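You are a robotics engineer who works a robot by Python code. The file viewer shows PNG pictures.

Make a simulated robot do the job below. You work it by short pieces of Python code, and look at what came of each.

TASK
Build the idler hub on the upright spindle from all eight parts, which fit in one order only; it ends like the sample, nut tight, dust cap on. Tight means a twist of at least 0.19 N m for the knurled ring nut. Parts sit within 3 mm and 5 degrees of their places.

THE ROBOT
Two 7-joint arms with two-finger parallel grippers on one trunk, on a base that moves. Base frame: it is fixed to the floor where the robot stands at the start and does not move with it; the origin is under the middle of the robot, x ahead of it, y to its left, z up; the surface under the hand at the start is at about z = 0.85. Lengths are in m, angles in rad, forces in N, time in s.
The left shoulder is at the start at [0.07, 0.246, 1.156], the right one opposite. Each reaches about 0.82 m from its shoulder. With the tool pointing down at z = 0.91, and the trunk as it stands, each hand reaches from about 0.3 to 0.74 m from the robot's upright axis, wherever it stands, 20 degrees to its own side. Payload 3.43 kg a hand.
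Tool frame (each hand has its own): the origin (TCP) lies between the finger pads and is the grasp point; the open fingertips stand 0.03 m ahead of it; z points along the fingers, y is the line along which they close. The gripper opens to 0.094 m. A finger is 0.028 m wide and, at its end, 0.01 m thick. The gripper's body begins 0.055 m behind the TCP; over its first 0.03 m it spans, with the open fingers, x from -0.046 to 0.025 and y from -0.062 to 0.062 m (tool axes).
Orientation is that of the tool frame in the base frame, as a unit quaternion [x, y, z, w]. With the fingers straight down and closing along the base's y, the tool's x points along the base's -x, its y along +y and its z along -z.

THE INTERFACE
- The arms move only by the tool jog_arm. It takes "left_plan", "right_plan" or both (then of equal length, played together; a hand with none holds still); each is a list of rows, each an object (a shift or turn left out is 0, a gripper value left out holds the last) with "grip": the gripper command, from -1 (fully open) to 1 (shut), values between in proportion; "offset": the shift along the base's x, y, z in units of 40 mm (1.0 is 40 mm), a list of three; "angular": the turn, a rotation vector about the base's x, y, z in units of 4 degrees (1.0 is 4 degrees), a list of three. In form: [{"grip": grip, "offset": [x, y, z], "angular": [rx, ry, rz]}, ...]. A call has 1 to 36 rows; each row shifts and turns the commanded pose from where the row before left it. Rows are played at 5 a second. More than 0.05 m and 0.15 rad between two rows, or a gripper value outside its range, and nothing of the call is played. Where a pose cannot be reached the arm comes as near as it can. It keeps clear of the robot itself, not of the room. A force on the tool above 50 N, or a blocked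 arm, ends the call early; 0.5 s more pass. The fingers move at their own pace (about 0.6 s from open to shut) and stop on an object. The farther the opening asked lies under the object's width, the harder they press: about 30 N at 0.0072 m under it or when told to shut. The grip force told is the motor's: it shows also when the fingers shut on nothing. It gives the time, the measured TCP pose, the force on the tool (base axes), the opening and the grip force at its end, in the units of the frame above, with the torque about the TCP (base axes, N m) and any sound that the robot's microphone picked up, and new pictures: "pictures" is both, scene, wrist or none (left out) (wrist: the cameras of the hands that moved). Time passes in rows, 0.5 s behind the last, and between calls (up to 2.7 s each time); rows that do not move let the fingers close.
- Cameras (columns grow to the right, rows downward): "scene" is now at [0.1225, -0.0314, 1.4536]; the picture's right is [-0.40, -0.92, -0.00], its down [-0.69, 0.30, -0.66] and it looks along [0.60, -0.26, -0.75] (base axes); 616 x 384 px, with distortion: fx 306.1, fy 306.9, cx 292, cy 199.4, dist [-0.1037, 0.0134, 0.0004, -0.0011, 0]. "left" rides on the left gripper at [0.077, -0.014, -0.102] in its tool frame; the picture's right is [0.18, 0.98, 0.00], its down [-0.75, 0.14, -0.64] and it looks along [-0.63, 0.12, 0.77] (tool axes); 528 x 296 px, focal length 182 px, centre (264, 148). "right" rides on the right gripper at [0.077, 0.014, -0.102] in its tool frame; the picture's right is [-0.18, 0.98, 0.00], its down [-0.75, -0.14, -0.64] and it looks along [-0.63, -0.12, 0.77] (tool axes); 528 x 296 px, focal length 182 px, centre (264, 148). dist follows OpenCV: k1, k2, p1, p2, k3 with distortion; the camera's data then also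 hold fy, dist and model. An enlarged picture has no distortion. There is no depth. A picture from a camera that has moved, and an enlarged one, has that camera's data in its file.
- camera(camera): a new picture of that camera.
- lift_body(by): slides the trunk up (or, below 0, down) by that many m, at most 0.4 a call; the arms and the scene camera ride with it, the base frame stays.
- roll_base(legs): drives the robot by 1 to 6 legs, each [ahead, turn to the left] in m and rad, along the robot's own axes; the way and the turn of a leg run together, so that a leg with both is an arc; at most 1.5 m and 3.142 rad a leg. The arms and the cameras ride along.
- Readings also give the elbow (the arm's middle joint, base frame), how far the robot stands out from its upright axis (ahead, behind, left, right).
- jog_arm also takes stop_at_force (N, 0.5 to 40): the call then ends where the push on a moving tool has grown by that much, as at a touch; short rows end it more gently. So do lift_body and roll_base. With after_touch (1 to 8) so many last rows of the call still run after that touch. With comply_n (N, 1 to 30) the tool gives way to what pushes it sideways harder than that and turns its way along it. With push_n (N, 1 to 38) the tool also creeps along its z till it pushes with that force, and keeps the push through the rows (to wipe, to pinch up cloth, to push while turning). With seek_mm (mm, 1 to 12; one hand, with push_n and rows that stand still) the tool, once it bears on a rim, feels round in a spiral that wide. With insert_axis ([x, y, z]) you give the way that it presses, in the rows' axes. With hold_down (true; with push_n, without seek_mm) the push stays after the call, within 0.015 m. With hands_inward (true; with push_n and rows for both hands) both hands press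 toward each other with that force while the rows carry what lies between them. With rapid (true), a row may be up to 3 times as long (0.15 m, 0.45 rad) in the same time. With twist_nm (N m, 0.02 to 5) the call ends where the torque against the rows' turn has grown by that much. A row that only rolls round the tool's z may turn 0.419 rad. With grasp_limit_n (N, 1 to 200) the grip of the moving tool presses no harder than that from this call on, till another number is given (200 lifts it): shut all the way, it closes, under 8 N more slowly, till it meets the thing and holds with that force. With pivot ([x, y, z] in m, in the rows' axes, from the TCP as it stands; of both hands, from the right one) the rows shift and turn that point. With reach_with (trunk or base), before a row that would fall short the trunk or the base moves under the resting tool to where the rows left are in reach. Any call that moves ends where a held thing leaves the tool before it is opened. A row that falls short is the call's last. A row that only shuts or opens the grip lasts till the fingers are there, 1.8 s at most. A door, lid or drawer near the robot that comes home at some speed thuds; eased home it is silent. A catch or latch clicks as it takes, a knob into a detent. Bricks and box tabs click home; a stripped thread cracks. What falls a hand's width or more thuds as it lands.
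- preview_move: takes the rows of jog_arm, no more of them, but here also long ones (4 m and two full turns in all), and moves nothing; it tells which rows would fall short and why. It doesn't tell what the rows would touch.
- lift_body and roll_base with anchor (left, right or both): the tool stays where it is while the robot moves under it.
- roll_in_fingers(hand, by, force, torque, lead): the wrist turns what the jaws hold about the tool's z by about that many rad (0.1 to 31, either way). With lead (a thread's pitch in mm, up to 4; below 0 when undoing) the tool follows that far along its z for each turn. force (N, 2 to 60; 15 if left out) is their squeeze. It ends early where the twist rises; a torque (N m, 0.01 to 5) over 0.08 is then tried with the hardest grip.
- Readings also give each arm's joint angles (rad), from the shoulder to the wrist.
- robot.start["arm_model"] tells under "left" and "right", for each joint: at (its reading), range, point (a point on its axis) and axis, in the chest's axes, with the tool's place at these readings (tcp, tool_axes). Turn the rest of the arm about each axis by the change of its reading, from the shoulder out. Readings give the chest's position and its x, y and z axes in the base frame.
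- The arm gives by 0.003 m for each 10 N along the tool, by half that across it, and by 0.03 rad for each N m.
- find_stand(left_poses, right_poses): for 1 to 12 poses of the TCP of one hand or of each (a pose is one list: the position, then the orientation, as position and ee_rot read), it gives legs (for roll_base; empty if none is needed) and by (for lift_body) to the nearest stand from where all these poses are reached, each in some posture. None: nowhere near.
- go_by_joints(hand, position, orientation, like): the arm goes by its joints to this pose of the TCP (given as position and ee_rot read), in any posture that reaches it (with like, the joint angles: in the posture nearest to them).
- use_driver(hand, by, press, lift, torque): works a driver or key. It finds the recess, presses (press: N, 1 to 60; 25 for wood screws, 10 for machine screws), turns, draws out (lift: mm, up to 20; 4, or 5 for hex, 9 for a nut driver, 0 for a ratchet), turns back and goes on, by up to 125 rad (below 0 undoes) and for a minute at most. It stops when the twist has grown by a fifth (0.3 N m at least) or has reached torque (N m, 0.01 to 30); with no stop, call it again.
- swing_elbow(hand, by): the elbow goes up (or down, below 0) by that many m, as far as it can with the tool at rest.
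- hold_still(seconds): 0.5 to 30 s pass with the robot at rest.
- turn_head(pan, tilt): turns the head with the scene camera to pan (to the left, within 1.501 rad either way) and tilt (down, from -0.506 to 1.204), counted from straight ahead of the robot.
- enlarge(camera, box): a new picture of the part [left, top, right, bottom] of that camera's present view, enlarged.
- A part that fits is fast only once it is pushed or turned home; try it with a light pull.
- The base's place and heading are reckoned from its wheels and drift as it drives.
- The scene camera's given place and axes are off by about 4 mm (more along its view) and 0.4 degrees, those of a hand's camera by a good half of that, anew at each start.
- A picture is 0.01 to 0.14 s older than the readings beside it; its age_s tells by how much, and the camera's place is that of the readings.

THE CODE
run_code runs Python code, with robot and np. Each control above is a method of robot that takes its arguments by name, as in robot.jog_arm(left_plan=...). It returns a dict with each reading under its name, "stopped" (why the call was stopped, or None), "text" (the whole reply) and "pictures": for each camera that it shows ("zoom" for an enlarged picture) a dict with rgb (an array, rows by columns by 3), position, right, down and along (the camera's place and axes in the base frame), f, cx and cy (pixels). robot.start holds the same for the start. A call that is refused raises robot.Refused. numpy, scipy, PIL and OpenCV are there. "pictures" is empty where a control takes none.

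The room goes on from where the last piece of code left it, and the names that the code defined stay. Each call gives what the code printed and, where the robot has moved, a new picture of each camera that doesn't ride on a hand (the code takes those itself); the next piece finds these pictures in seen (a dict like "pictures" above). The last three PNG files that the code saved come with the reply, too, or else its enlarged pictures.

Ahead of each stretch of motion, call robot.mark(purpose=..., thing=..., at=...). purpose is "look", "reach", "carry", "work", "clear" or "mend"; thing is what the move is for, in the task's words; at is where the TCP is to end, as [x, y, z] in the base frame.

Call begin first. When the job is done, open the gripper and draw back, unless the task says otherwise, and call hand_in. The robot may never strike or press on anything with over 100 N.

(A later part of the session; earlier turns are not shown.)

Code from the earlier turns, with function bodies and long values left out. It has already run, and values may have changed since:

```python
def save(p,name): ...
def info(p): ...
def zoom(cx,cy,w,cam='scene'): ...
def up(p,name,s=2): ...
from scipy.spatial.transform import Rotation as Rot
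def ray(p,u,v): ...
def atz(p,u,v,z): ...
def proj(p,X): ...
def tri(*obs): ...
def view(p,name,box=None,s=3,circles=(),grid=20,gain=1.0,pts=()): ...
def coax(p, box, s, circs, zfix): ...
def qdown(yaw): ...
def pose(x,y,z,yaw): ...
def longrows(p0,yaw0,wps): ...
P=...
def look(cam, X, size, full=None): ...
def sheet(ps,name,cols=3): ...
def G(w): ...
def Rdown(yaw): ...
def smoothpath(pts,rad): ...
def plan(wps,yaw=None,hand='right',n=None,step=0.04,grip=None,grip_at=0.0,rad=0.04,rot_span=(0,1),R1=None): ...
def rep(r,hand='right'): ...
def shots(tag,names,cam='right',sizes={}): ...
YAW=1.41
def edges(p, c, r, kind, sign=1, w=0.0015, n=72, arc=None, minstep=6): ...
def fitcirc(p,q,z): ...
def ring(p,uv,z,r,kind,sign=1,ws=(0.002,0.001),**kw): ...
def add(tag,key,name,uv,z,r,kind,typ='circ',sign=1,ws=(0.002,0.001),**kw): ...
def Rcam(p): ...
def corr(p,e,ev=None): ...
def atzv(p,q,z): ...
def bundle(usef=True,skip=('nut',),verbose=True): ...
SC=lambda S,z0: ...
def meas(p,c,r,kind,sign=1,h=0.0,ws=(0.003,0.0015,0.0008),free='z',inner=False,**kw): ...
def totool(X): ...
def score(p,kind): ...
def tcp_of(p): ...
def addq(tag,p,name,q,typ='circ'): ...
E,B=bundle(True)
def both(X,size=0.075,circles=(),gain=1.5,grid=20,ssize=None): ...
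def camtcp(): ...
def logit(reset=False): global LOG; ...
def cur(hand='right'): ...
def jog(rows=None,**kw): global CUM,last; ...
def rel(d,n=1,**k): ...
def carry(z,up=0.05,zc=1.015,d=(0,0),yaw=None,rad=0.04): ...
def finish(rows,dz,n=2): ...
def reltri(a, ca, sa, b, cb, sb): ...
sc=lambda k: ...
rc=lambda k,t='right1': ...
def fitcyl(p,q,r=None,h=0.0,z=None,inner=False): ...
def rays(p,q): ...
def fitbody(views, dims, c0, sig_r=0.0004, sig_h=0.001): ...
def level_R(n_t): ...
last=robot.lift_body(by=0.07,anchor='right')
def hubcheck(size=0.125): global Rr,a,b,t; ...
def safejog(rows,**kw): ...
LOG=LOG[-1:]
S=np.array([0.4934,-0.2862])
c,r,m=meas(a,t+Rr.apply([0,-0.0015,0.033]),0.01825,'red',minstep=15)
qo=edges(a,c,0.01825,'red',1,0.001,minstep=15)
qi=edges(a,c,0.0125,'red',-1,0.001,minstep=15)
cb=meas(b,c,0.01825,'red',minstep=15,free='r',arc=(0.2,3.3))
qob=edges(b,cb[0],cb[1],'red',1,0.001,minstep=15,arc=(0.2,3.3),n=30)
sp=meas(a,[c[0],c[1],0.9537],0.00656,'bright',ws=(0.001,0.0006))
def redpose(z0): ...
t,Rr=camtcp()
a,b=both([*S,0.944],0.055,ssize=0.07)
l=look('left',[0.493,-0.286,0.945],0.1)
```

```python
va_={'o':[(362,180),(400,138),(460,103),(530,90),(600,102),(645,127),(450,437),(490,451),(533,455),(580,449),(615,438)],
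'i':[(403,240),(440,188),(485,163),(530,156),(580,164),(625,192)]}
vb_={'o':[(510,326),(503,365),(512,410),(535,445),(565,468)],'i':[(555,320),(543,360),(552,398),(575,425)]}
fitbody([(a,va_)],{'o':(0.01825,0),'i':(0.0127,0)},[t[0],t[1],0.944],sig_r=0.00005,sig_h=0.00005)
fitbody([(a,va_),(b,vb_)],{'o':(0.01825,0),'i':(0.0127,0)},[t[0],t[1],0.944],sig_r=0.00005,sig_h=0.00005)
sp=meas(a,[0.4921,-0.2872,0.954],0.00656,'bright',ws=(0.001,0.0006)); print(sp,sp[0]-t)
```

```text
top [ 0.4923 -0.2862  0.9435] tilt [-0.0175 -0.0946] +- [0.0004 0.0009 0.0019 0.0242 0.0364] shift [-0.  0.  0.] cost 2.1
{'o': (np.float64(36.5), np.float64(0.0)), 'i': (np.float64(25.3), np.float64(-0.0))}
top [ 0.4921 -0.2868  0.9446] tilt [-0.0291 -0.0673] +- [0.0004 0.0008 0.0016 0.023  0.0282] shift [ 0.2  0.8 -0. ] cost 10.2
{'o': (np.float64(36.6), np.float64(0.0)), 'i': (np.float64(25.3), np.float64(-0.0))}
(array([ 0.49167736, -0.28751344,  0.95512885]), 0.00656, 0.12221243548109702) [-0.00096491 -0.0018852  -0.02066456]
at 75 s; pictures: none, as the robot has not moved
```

```python
p,Rn=cur()
ax=p[:2]+np.array([-0.0003,-0.0012]); u=np.array([np.cos(YAW),np.sin(YAW)])
th=np.radians(27)
R1=Rdown(YAW)*Rot.from_euler('y',th); print(R1.apply([0,0,1]),R1.apply([-1,0,0]))
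e=np.array([-0.014,0,0.03])
edge0=p+Rn.apply(e); edge1=np.array([*(ax+0.005*u),edge0[2]+0.003]); print(edge0,edge1)
rv=(R1*Rn.inv()).as_rotvec(); fr=[0,0.0,0.2,0.5,0.8,1.0]; fe=[0,0.0,0.2,0.5,0.8,1.0]; lift=[0,0.003,0.003,0.003,0.002,0.0]
Q=[edge0+(edge1-edge0)*g+[0,0,l_]-(Rot.from_rotvec(rv*f)*Rn).apply(e) for f,g,l_ in zip(fr,fe,lift)]
rows=[{'offset':list(map(float,(Q[i+1]-Q[i])/0.04)),'angular':list(map(float,np.degrees(rv*(fr[i+1]-fr[i]))/4))} for i in range(5)]
rows[-1]['grip']=G(0.0175)
robot.mark(purpose='mend',thing='outer bearing (red)',at=[float(v) for v in Q[-1]-[0,0,0.0095]])
safejog(rows)
t,Rr=camtcp()
a,b=both([*S,0.944],0.06,ssize=0.08)
sp=meas(a,[0.4921,-0.2868,0.954],0.00656,'bright',ws=(0.002,0.001,0.0006)); print(sp,Rr.inv().apply(sp[0]-t),t+Rr.apply(e))
l=look('left',[0.493,-0.286,0.945],0.1); view(l,'c.png',None,2,gain=1.3,grid=0)
```

```text
[-0.07268584 -0.44813407 -0.89100652] [ 0.14265399  0.87951263 -0.4539905 ]
[ 0.49503164 -0.27131357  0.94538062] [ 0.49323743 -0.2813958   0.94838062]
t 76.9 stop: None | pos [0.4937, -0.2795, 0.9818] yaw 1.413 zaxis [-0.0741 -0.4467] | F [0.3, 0.3, 0.7] T [0.0, 0.01, 0.0] w 0.018 gf 0.0
    right joints allow a turn about the tool's z of : [1.222, -3.491]
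   cam tcp [ 0.4923 -0.2797  0.9819]  read-cum [ 0.4899 -0.3223  1.0027]  cam-cum [ 0.4885 -0.3225  1.0029]
(array([ 0.49056649, -0.28676153,  0.96175655]), 0.00656, 0.10806420907491335) [-0.00267295  0.0004791   0.02129163] [ 0.49196875 -0.28075159  0.94886154]
at 77 s; pictures: scene, a.png, b.png, c.png
```

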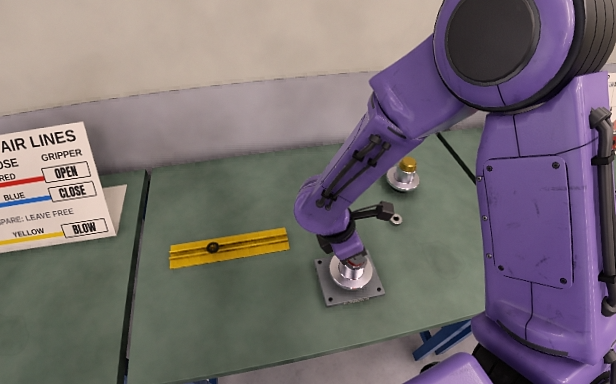

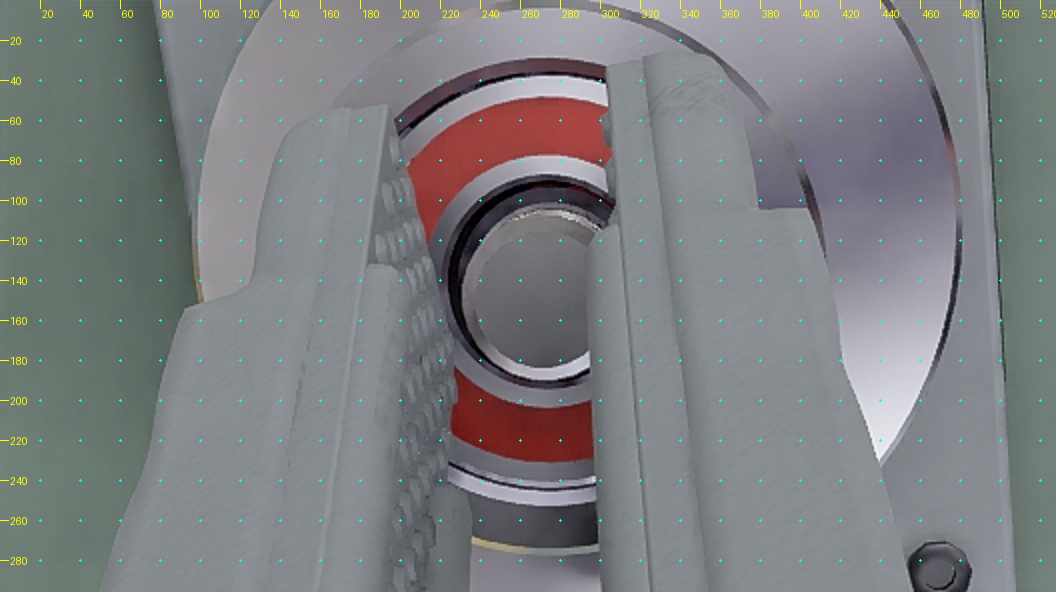

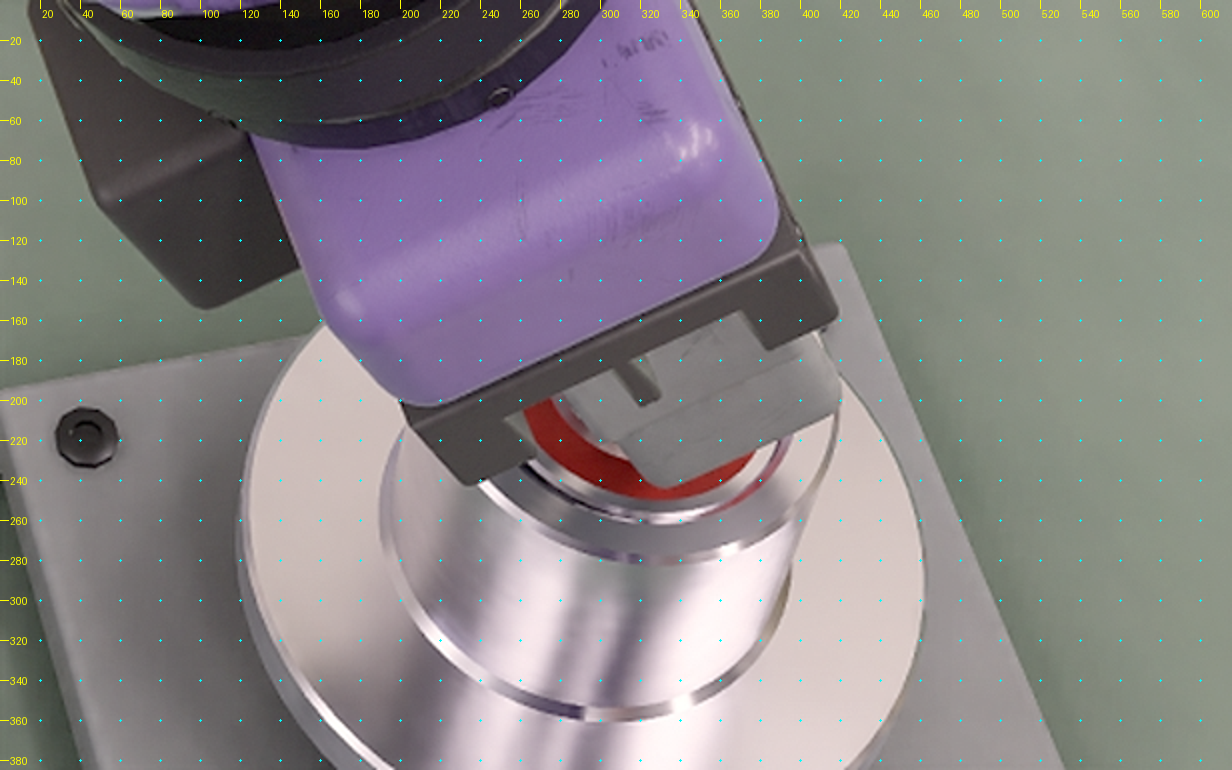

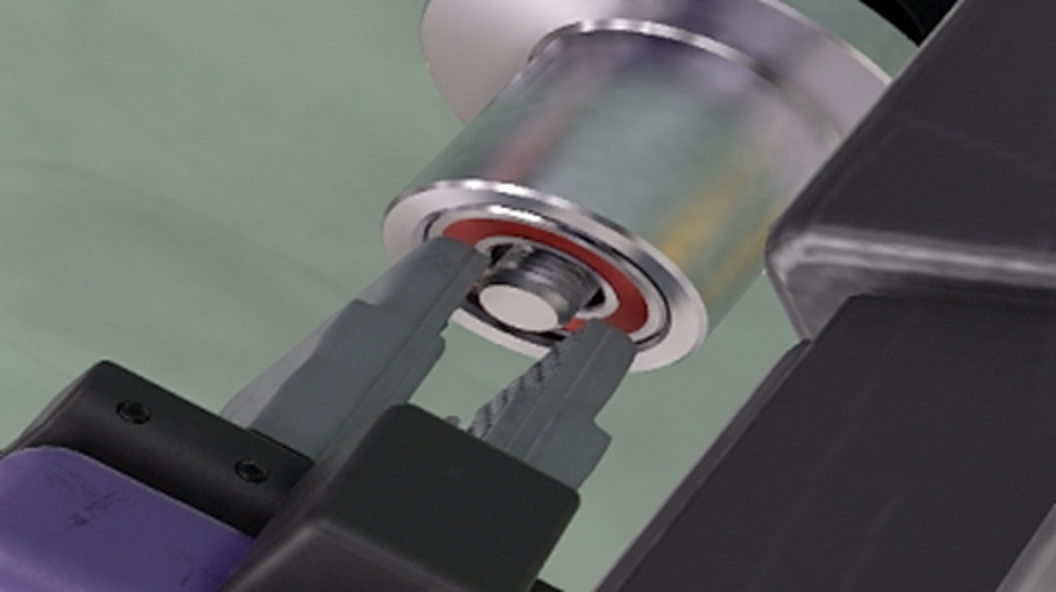

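```python
cr=atz(a,273.5,140.3,0.944); ed=t+Rr.apply(e+[0,0.0005,0]); d=(cr[:2]+0.005*u)-ed[:2]; print(cr,ed,d)
d=np.clip(d,-0.0015,0.0015)
safejog(rel([d[0],d[1],-0.002],1)+rel([0,0,-0.013],6),stop_at_force=12)
t,Rr=camtcp(); print('edge',t+Rr.apply(e))
a,b=both([*S,0.944],0.06,ssize=0.08)
l=look('left',[0.493,-0.286,0.945],0.1); view(l,'c.png',None,2,gain=1.3,grid=0)
```

```text
[ 0.49050942 -0.28643788  0.944     ] [ 0.49147512 -0.28067201  0.94886352] [-0.00016518 -0.00083036]
t 79.0 stop: stopped in row 7 (right hand): the force on the tool changed by as much as was asked; the commanded pose now lies on the row's line, as far along as the tool got | pos [0.4944, -0.2807, 0.9729] yaw 1.413 zaxis [-0.0741 -0.4467] | F [0.8, -0.2, 3.4] T [-0.02, -0.04, 0.01] w 0.018 gf 0.2
    right joints allow a turn about the tool's z of : [1.047, -3.316]
    stopped in row 7 (right hand) : the force on the tool changed by as much as was asked; the commanded pose now lies on the row's line, as far along as the tool got
   cam tcp [ 0.4944 -0.2813  0.9727]  read-cum [ 0.4907 -0.3226  1.0088]  cam-cum [ 0.4907 -0.3232  1.0086]
edge [ 0.49411531 -0.28230469  0.93961733]
at 79 s; pictures: scene, a.png, b.png, c.png
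```

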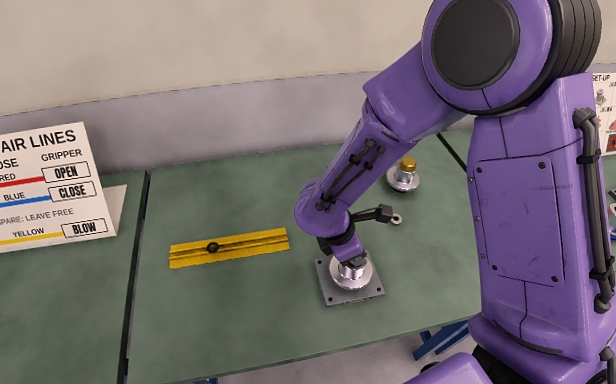

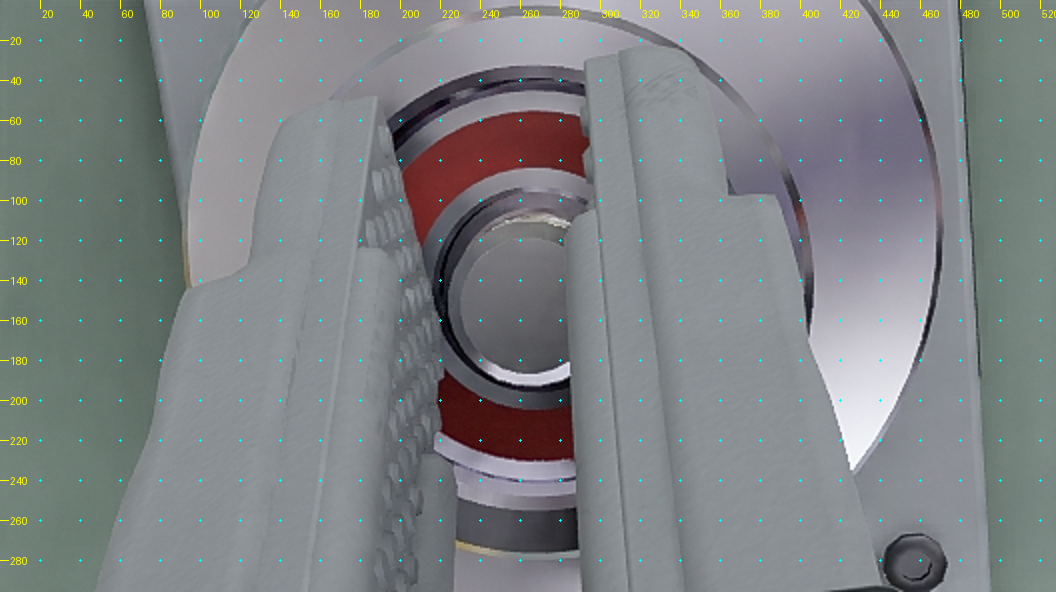

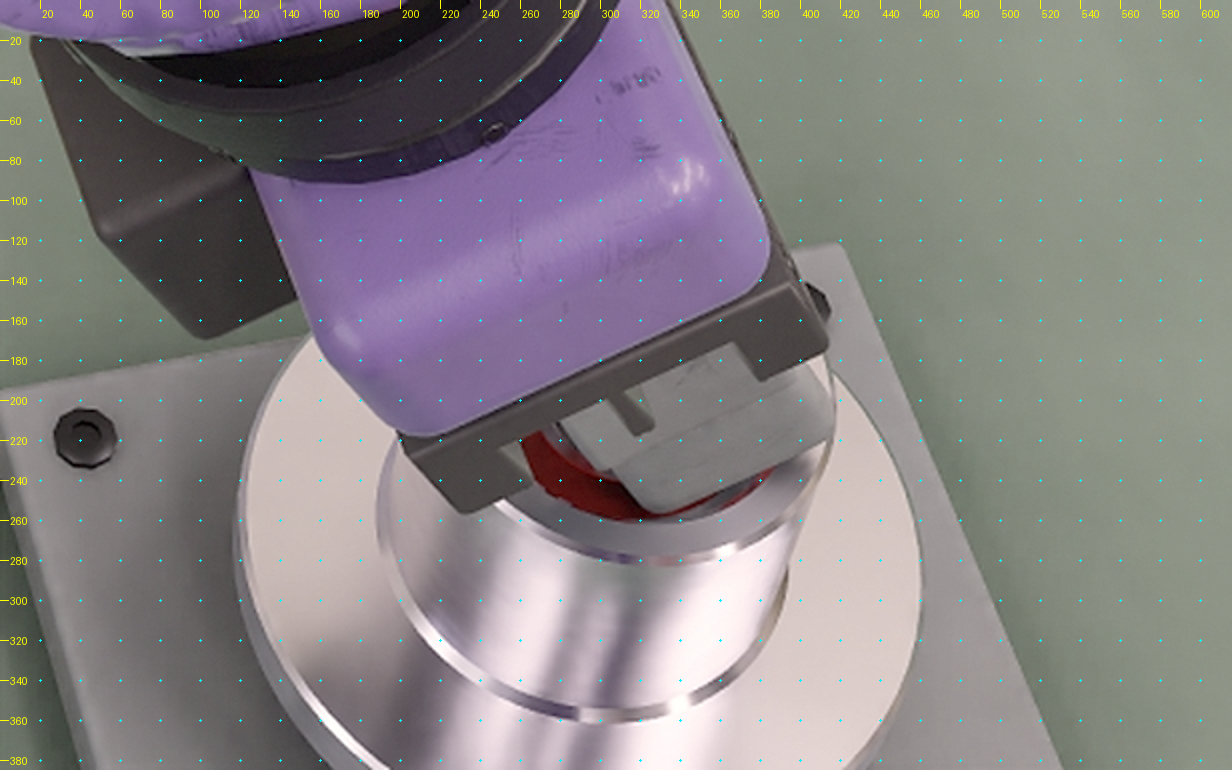

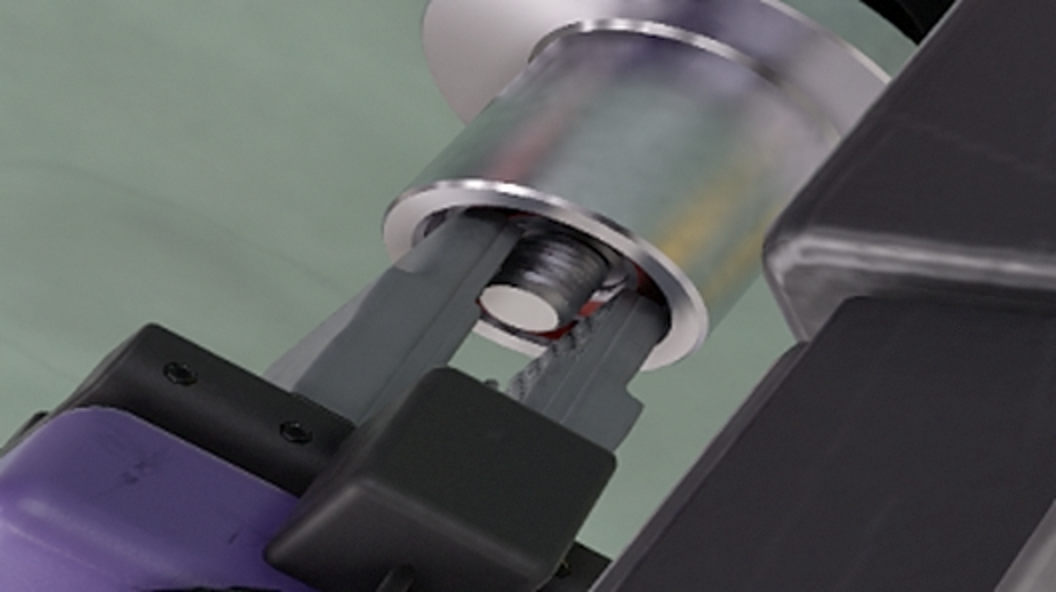

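```python
p,_=cur(); T=P['washer']+[0,0,0.056]
robot.mark(purpose='reach',thing='washer',at=[float(T[0]),float(T[1]),0.892])
safejog(plan([[p[0],p[1],1.03],[T[0]-0.03,T[1]-0.05,0.985],[T[0],T[1],0.955],T],YAW,rad=0.03,rot_span=(0.12,0.7),grip=G(0.048),grip_at=0.25))
print(last['right_joint angles'],last['right_elbow']); LOG=LOG[-1:]
a,b=both(P['washer'],0.06)
t,Rr=camtcp()
c,r,m=meas(a,P['washer'],0.0159,'dark',h=0.0025); print(c,m,'rel',c-t)
l=look('left',[0.493,-0.286,0.94],0.1); view(l,'c.png',None,2,gain=1.3,grid=0)
```

```text
t 82.0 stop: None | pos [0.692, -0.011, 0.922] yaw 1.407 zaxis [-0.0015 -0.0013] | F [-0.1, 0.4, 0.7] T [0.02, -0.02, -0.01] w 0.0477 gf 0.0
    right joints allow a turn about the tool's z of : [1.92, -2.967]
   cam tcp [ 0.6906 -0.0112  0.9211]  read-cum [ 0.4911 -0.3235  1.0084]  cam-cum [ 0.4898 -0.3237  1.0075]
[1.871, -0.173, 0.543, 1.042, -0.281, -1.114, -0.405] [0.4639, -0.1843, 1.2826]
[ 0.69041471 -0.01072762  0.86592641] 0.037435483966102245 rel [-0.00022922  0.00049048 -0.05520234]
at 82 s; pictures: scene, a.png, b.png, c.png
```

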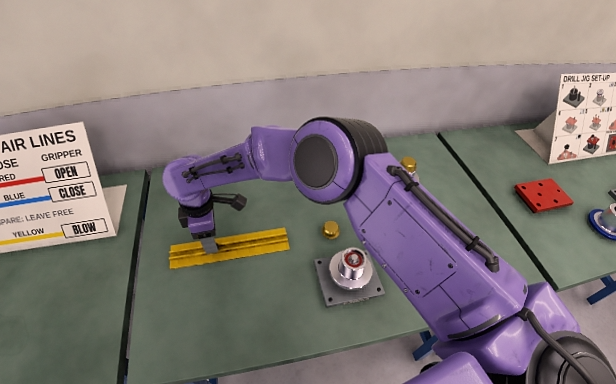

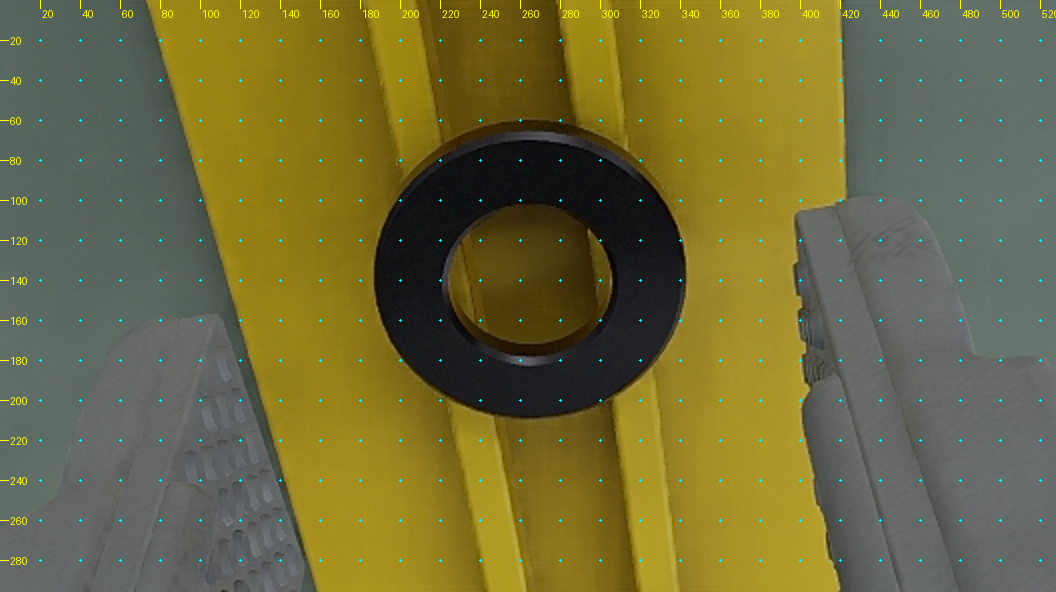

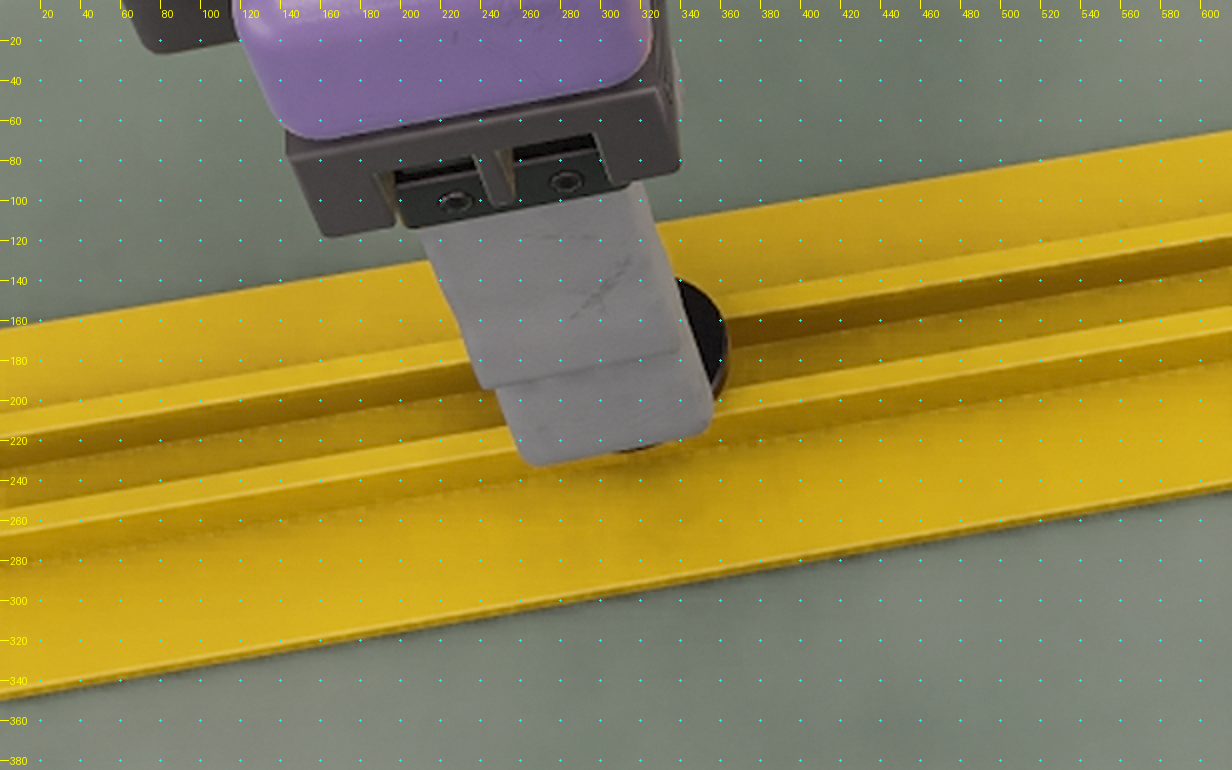

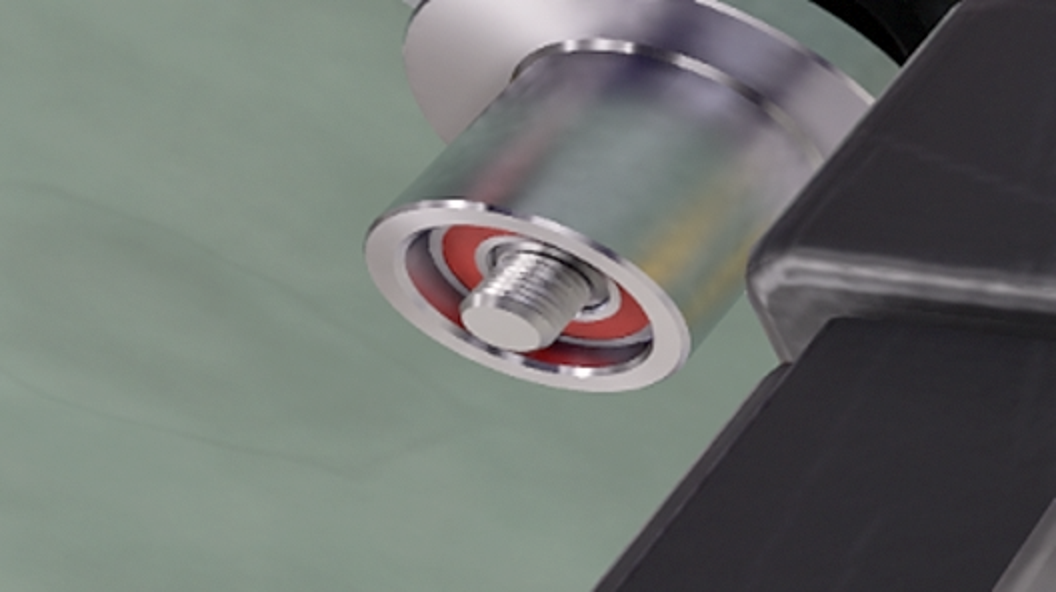

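```python
s=corr(look('scene',[0.493,-0.286,0.94],0.07),E['scene'])
view(s,'c.png',None,2,gain=1.3,grid=0,circles=[(0.4926,-0.2855,0.9395,0.01825),(0.4926,-0.2855,0.9535,0.00656),(0.4926,-0.2855,0.9447,0.0277)])
p,_=cur()
safejog(plan([p+[0.0003,0.0005,-0.0298]],None,step=0.02,grip=G(0.042))+[{},{'grip':1}],grasp_limit_n=20)
t,Rr=camtcp()
a,b=both(t+Rr.apply([0,0,0.027]),0.06)
c,r,m=meas(a,t+Rr.apply([0,0,0.026]),0.0159,'dark',h=0.0025); inh=Rr.inv().apply(c-t); print(c,m,'in hand',inh)
view(s,'c.png',None,2,gain=1.3,grid=0,circles=[(0.4926,-0.2855,0.9395,0.01825),(0.4926,-0.2855,0.9535,0.00656),(0.4926,-0.2855,0.9447,0.0277)])
```

```text
t 83.6 stop: None | pos [0.6916, -0.0088, 0.8912] yaw 1.407 zaxis [-0.0015 -0.0013] | F [0.4, -0.4, 0.5] T [0.01, 0.0, -0.02] w 0.0312 gf 17.5
    left_mean force : [-0.13, -0.18, -0.1]
    right_mean force : [0.13, 0.05, -0.13]
    right joints allow a turn about the tool's z of : [1.92, -2.967]
   cam tcp [ 0.6921 -0.0098  0.8917]  read-cum [ 0.4904 -0.3218  1.0074]  cam-cum [ 0.4909 -0.3229  1.0079]
[ 0.69142124 -0.01026153  0.86623365] 0.07653959562649024 in hand [0.00053598 0.0005023  0.02548547]
at 84 s; pictures: scene, a.png, b.png, c.png
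```

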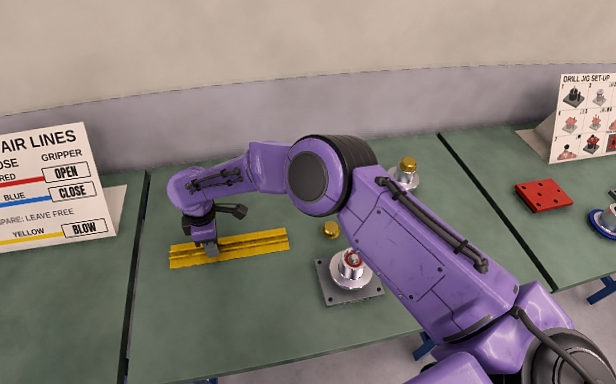

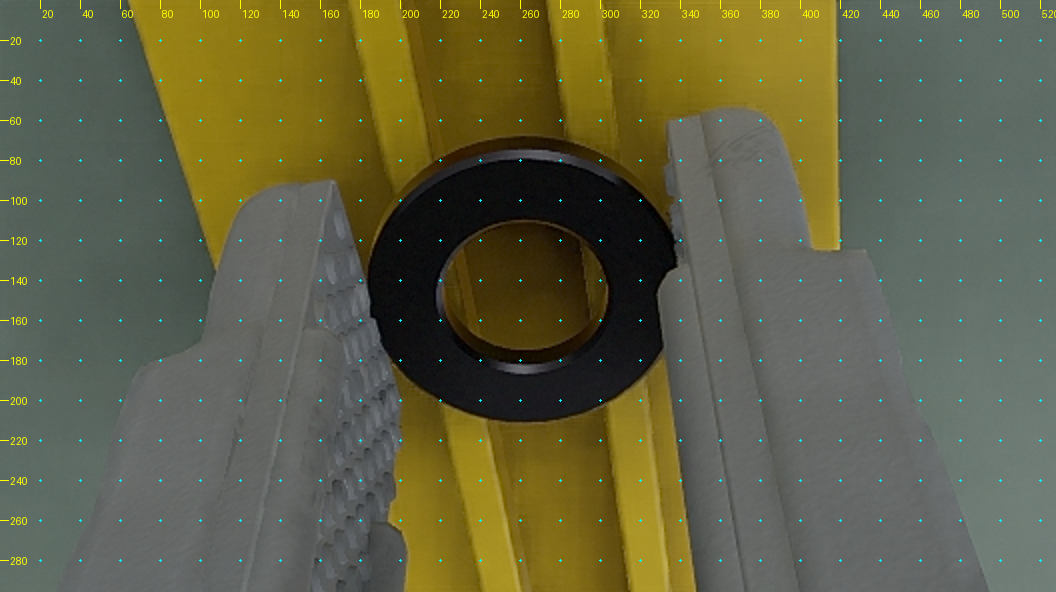

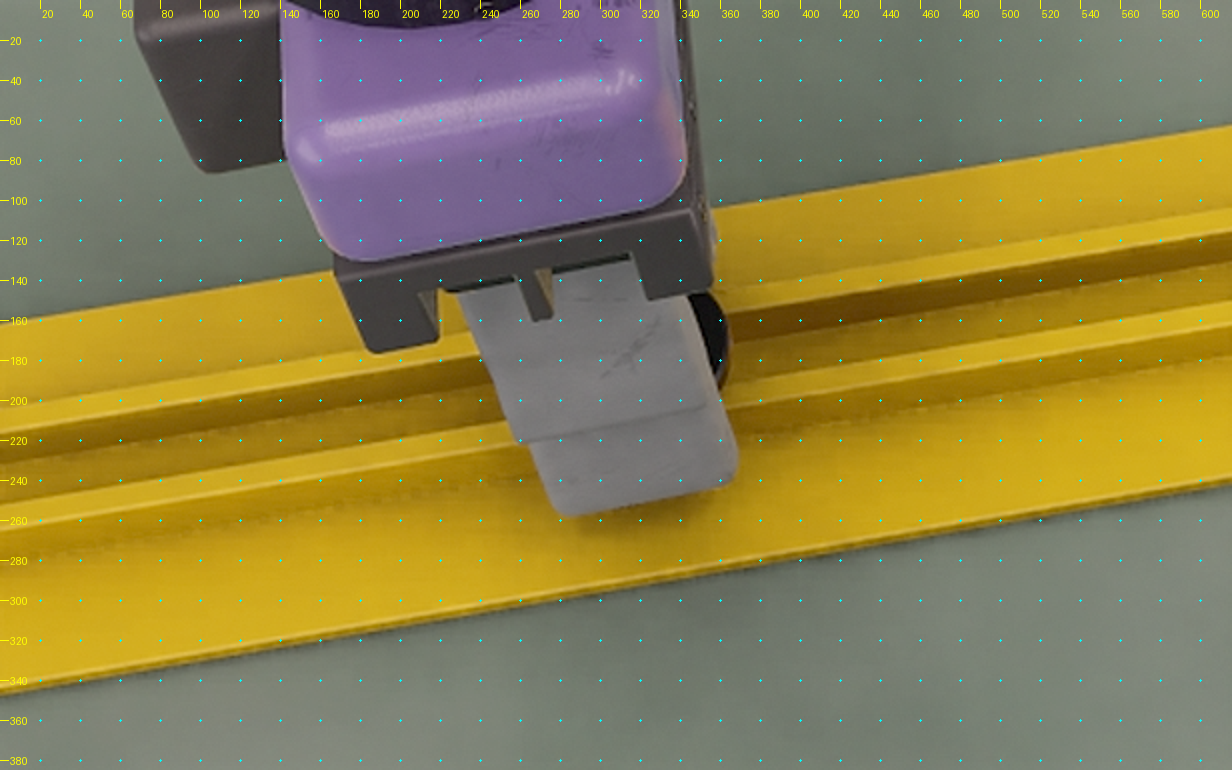

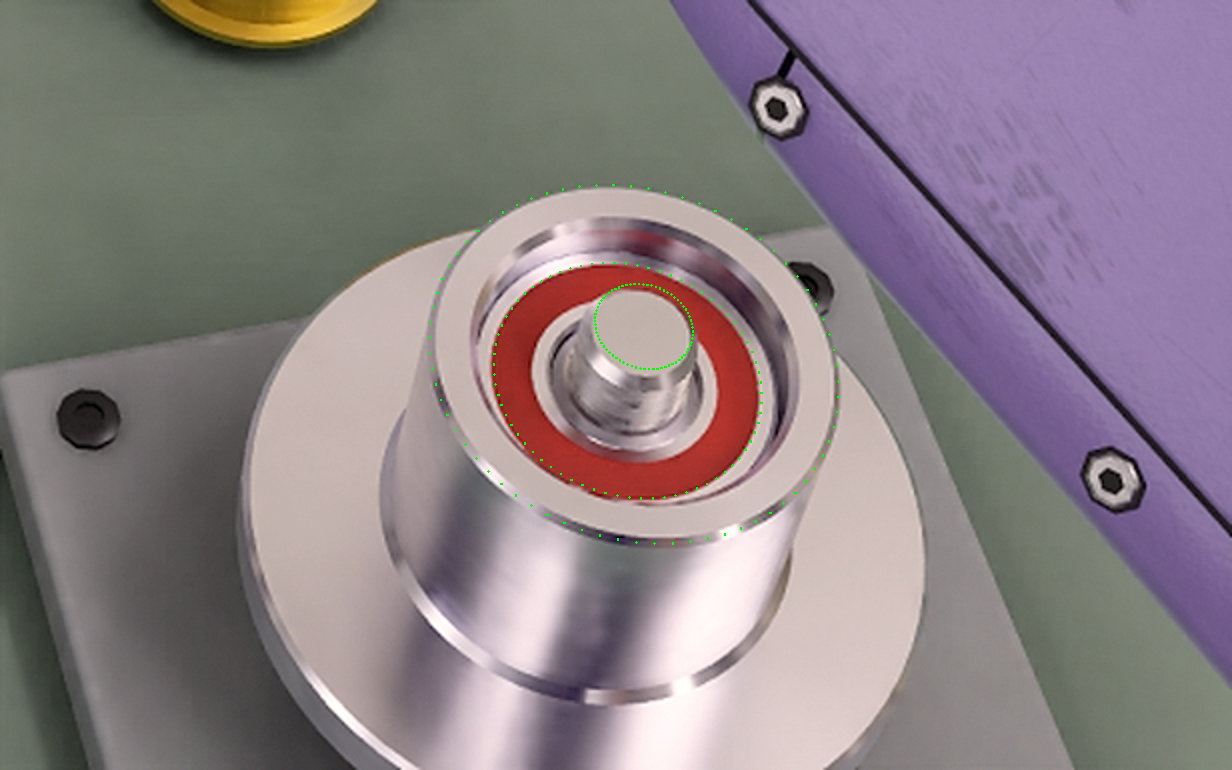

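```python
S=np.array([0.4928,-0.2862]); inh_w=inh.copy()
robot.mark(purpose='carry',thing='washer',at=[float(S[0]),float(S[1]),0.976])
safejog(finish(carry(0.995,up=0.06,zc=1.016,d=(0,0.0005)),0.010))
t,Rr=camtcp()
c=t+Rr.apply(inh_w)
a,b=both([*S,0.953],0.055,ssize=0.07,circles=[(*c,0.0159)])
```

```text
t 87.0 stop: None | pos [0.4922, -0.2869, 0.9839] yaw 1.407 zaxis [0.0015 0.0013] | F [-0.6, 0.4, -0.4] T [-0.05, 0.01, 0.03] w 0.0312 gf 17.1
    right joints allow a turn about the tool's z of : [4.189, -2.793]
   cam tcp [ 0.4925 -0.2865  0.9842]  read-cum [ 0.49   -0.324   1.0067]  cam-cum [ 0.4903 -0.3235  1.0069]
at 87 s; pictures: scene, a.png, b.png
```

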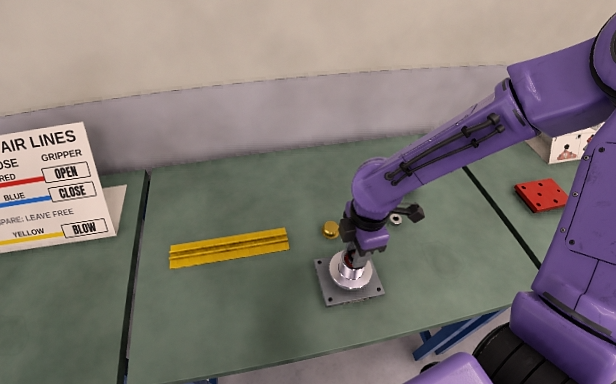

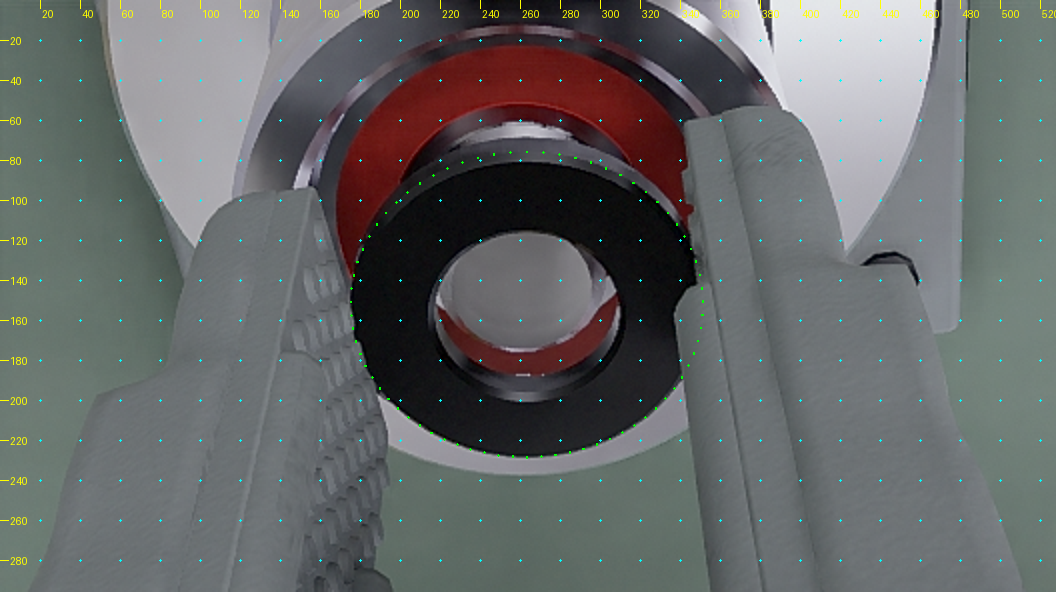

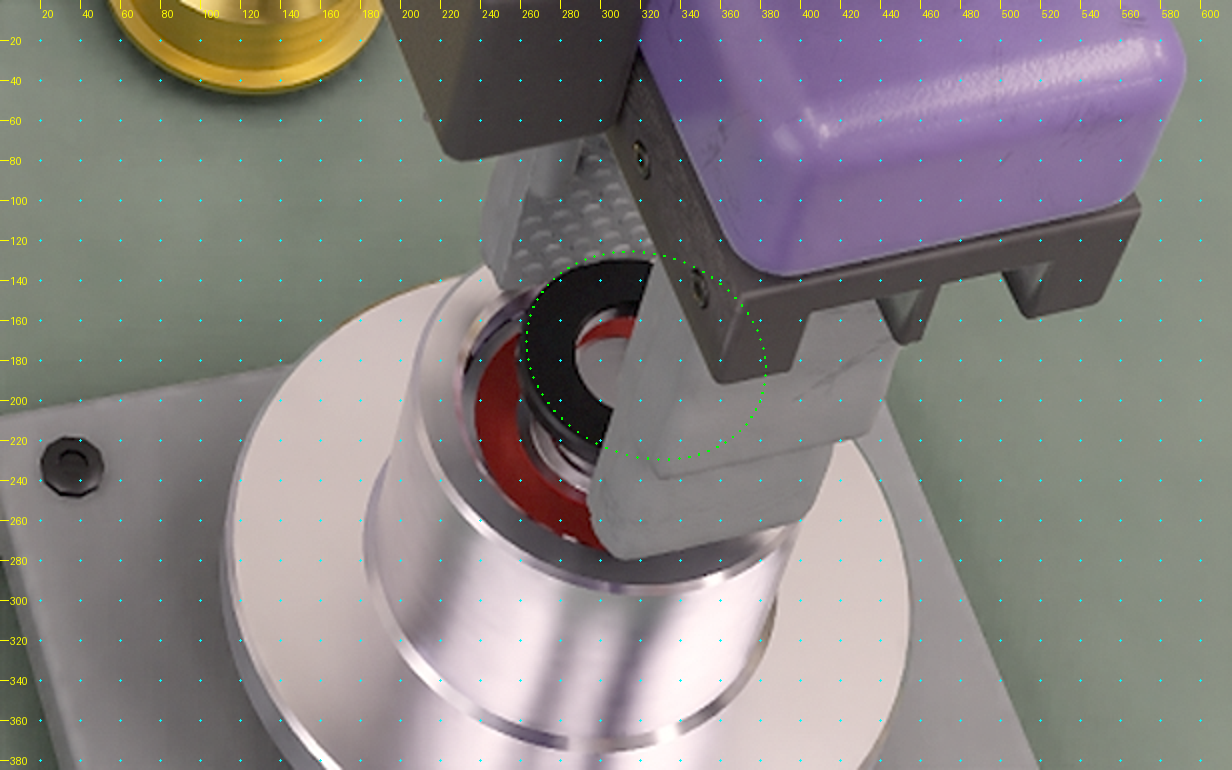

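```python
q=np.array([(453,285),(468,322),(500,344),(525,348),(565,334),(591,295),(585,260),(460,262)])/2
s1=fitcyl(a,q,r=0.00656); print(s1,s1[0]-c); print(fitcyl(a,q,z=0.9535)[0]-c)
q=np.array([(335,205),(345,168),(380,128),(450,98),(520,90),(600,103),(660,140),(345,265)])/2
s2=fitcyl(a,q,z=0.9395); print(s2,s2[0]-c)
```

```text
(array([ 0.49295286, -0.28519127,  0.95064621]), 0.00656, 0.04292996313257529) [ 0.00104433  0.00169627 -0.00802942]
[ 0.00046362  0.0001232  -0.00517563]
(array([ 0.49498607, -0.28372456,  0.9395    ]), np.float64(0.017924284788708136), 0.611823466995419) [ 0.00307754  0.00316298 -0.01917563]
at 87 s; pictures: none, as the robot has not moved
```

```python
safejog(rel([0.0005,0.0006,-0.001],1)+rel([0,0,-0.007],3),stop_at_force=4)
t,Rr=camtcp()
c=t+Rr.apply(inh_w)
a,b=both([*S,0.950],0.055,ssize=0.07,circles=[(*c,0.0159)])
```

```text
t 88.3 stop: None | pos [0.4939, -0.2845, 0.9767] yaw 1.407 zaxis [ 0.0013 -0.0015] | F [0.1, -0.2, -0.3] T [-0.02, 0.0, 0.0] w 0.0312 gf 18.3
    right joints allow a turn about the tool's z of : [4.189, -2.793]
   cam tcp [ 0.4924 -0.2841  0.9766]  read-cum [ 0.4912 -0.3222  1.0075]  cam-cum [ 0.4897 -0.3218  1.0074]
at 88 s; pictures: scene, a.png, b.png
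```

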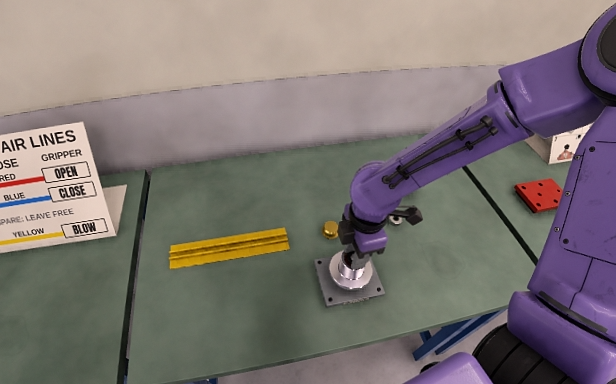

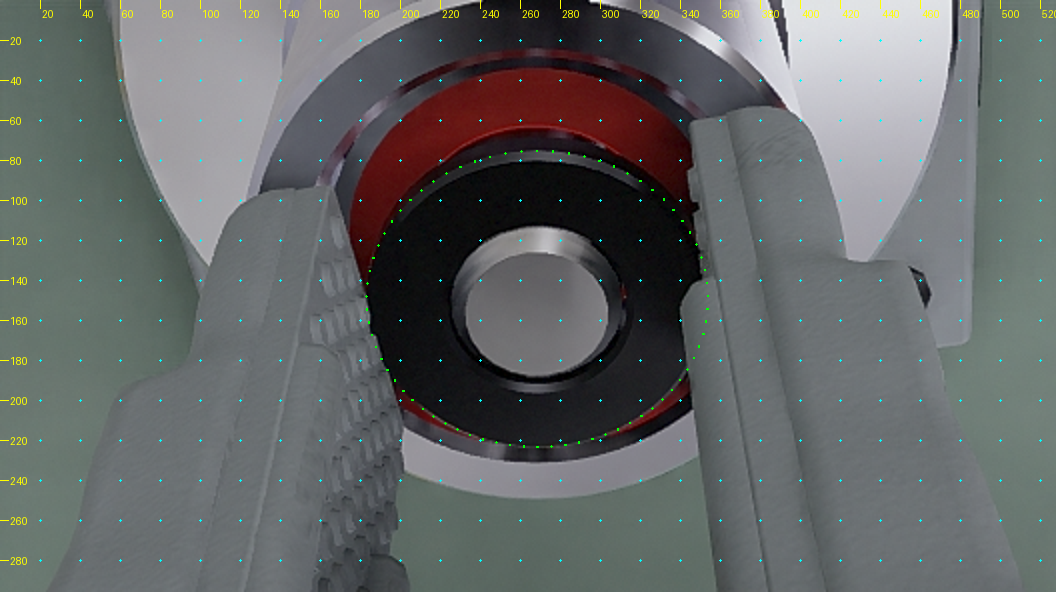

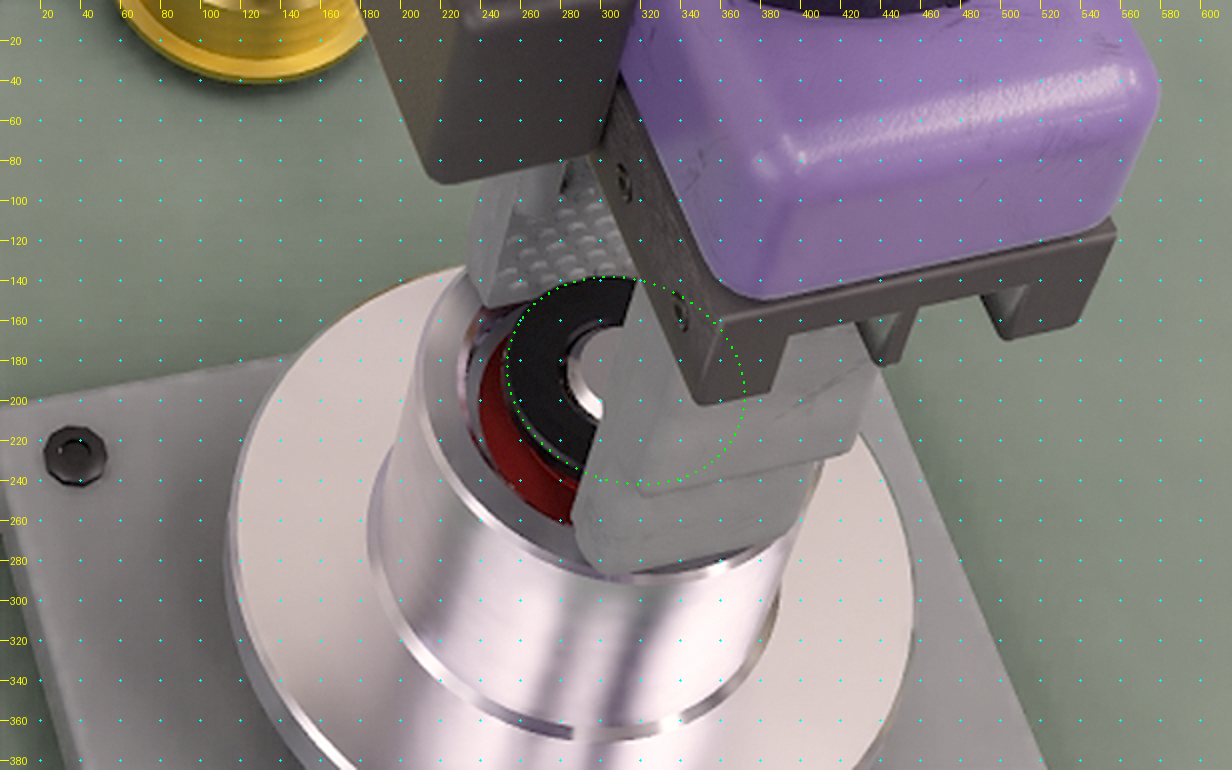

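```python
robot.mark(purpose='clear',thing='washer',at=[0.493,-0.2853,0.9765])
jog([{'grip':G(0.042)}])
t,Rr=camtcp()
c=t+Rr.apply(inh_w); c[2]=0.9425
a,b=both([*S,0.946],0.055,ssize=0.07,circles=[(*c,0.0159)])
l=look('left',[0.493,-0.286,0.945],0.1); view(l,'c.png',None,2,gain=1.3,grid=0)
```

```text
t 88.8 stop: None | pos [0.4942, -0.2845, 0.9766] yaw 1.407 zaxis [ 0.0013 -0.0015] | F [-0.5, 0.3, 0.6] T [-0.02, 0.02, 0.02] w 0.0422 gf 0.0
    left_mean force : [0.44, -0.16, -0.14]
    right_mean force : [-0.18, 0.03, -0.29]
    right joints allow a turn about the tool's z of : [4.189, -2.793]
   cam tcp [ 0.4926 -0.284   0.9765]  read-cum [ 0.4915 -0.3222  1.0074]  cam-cum [ 0.4899 -0.3217  1.0073]
at 89 s; pictures: scene, a.png, b.png, c.png
```

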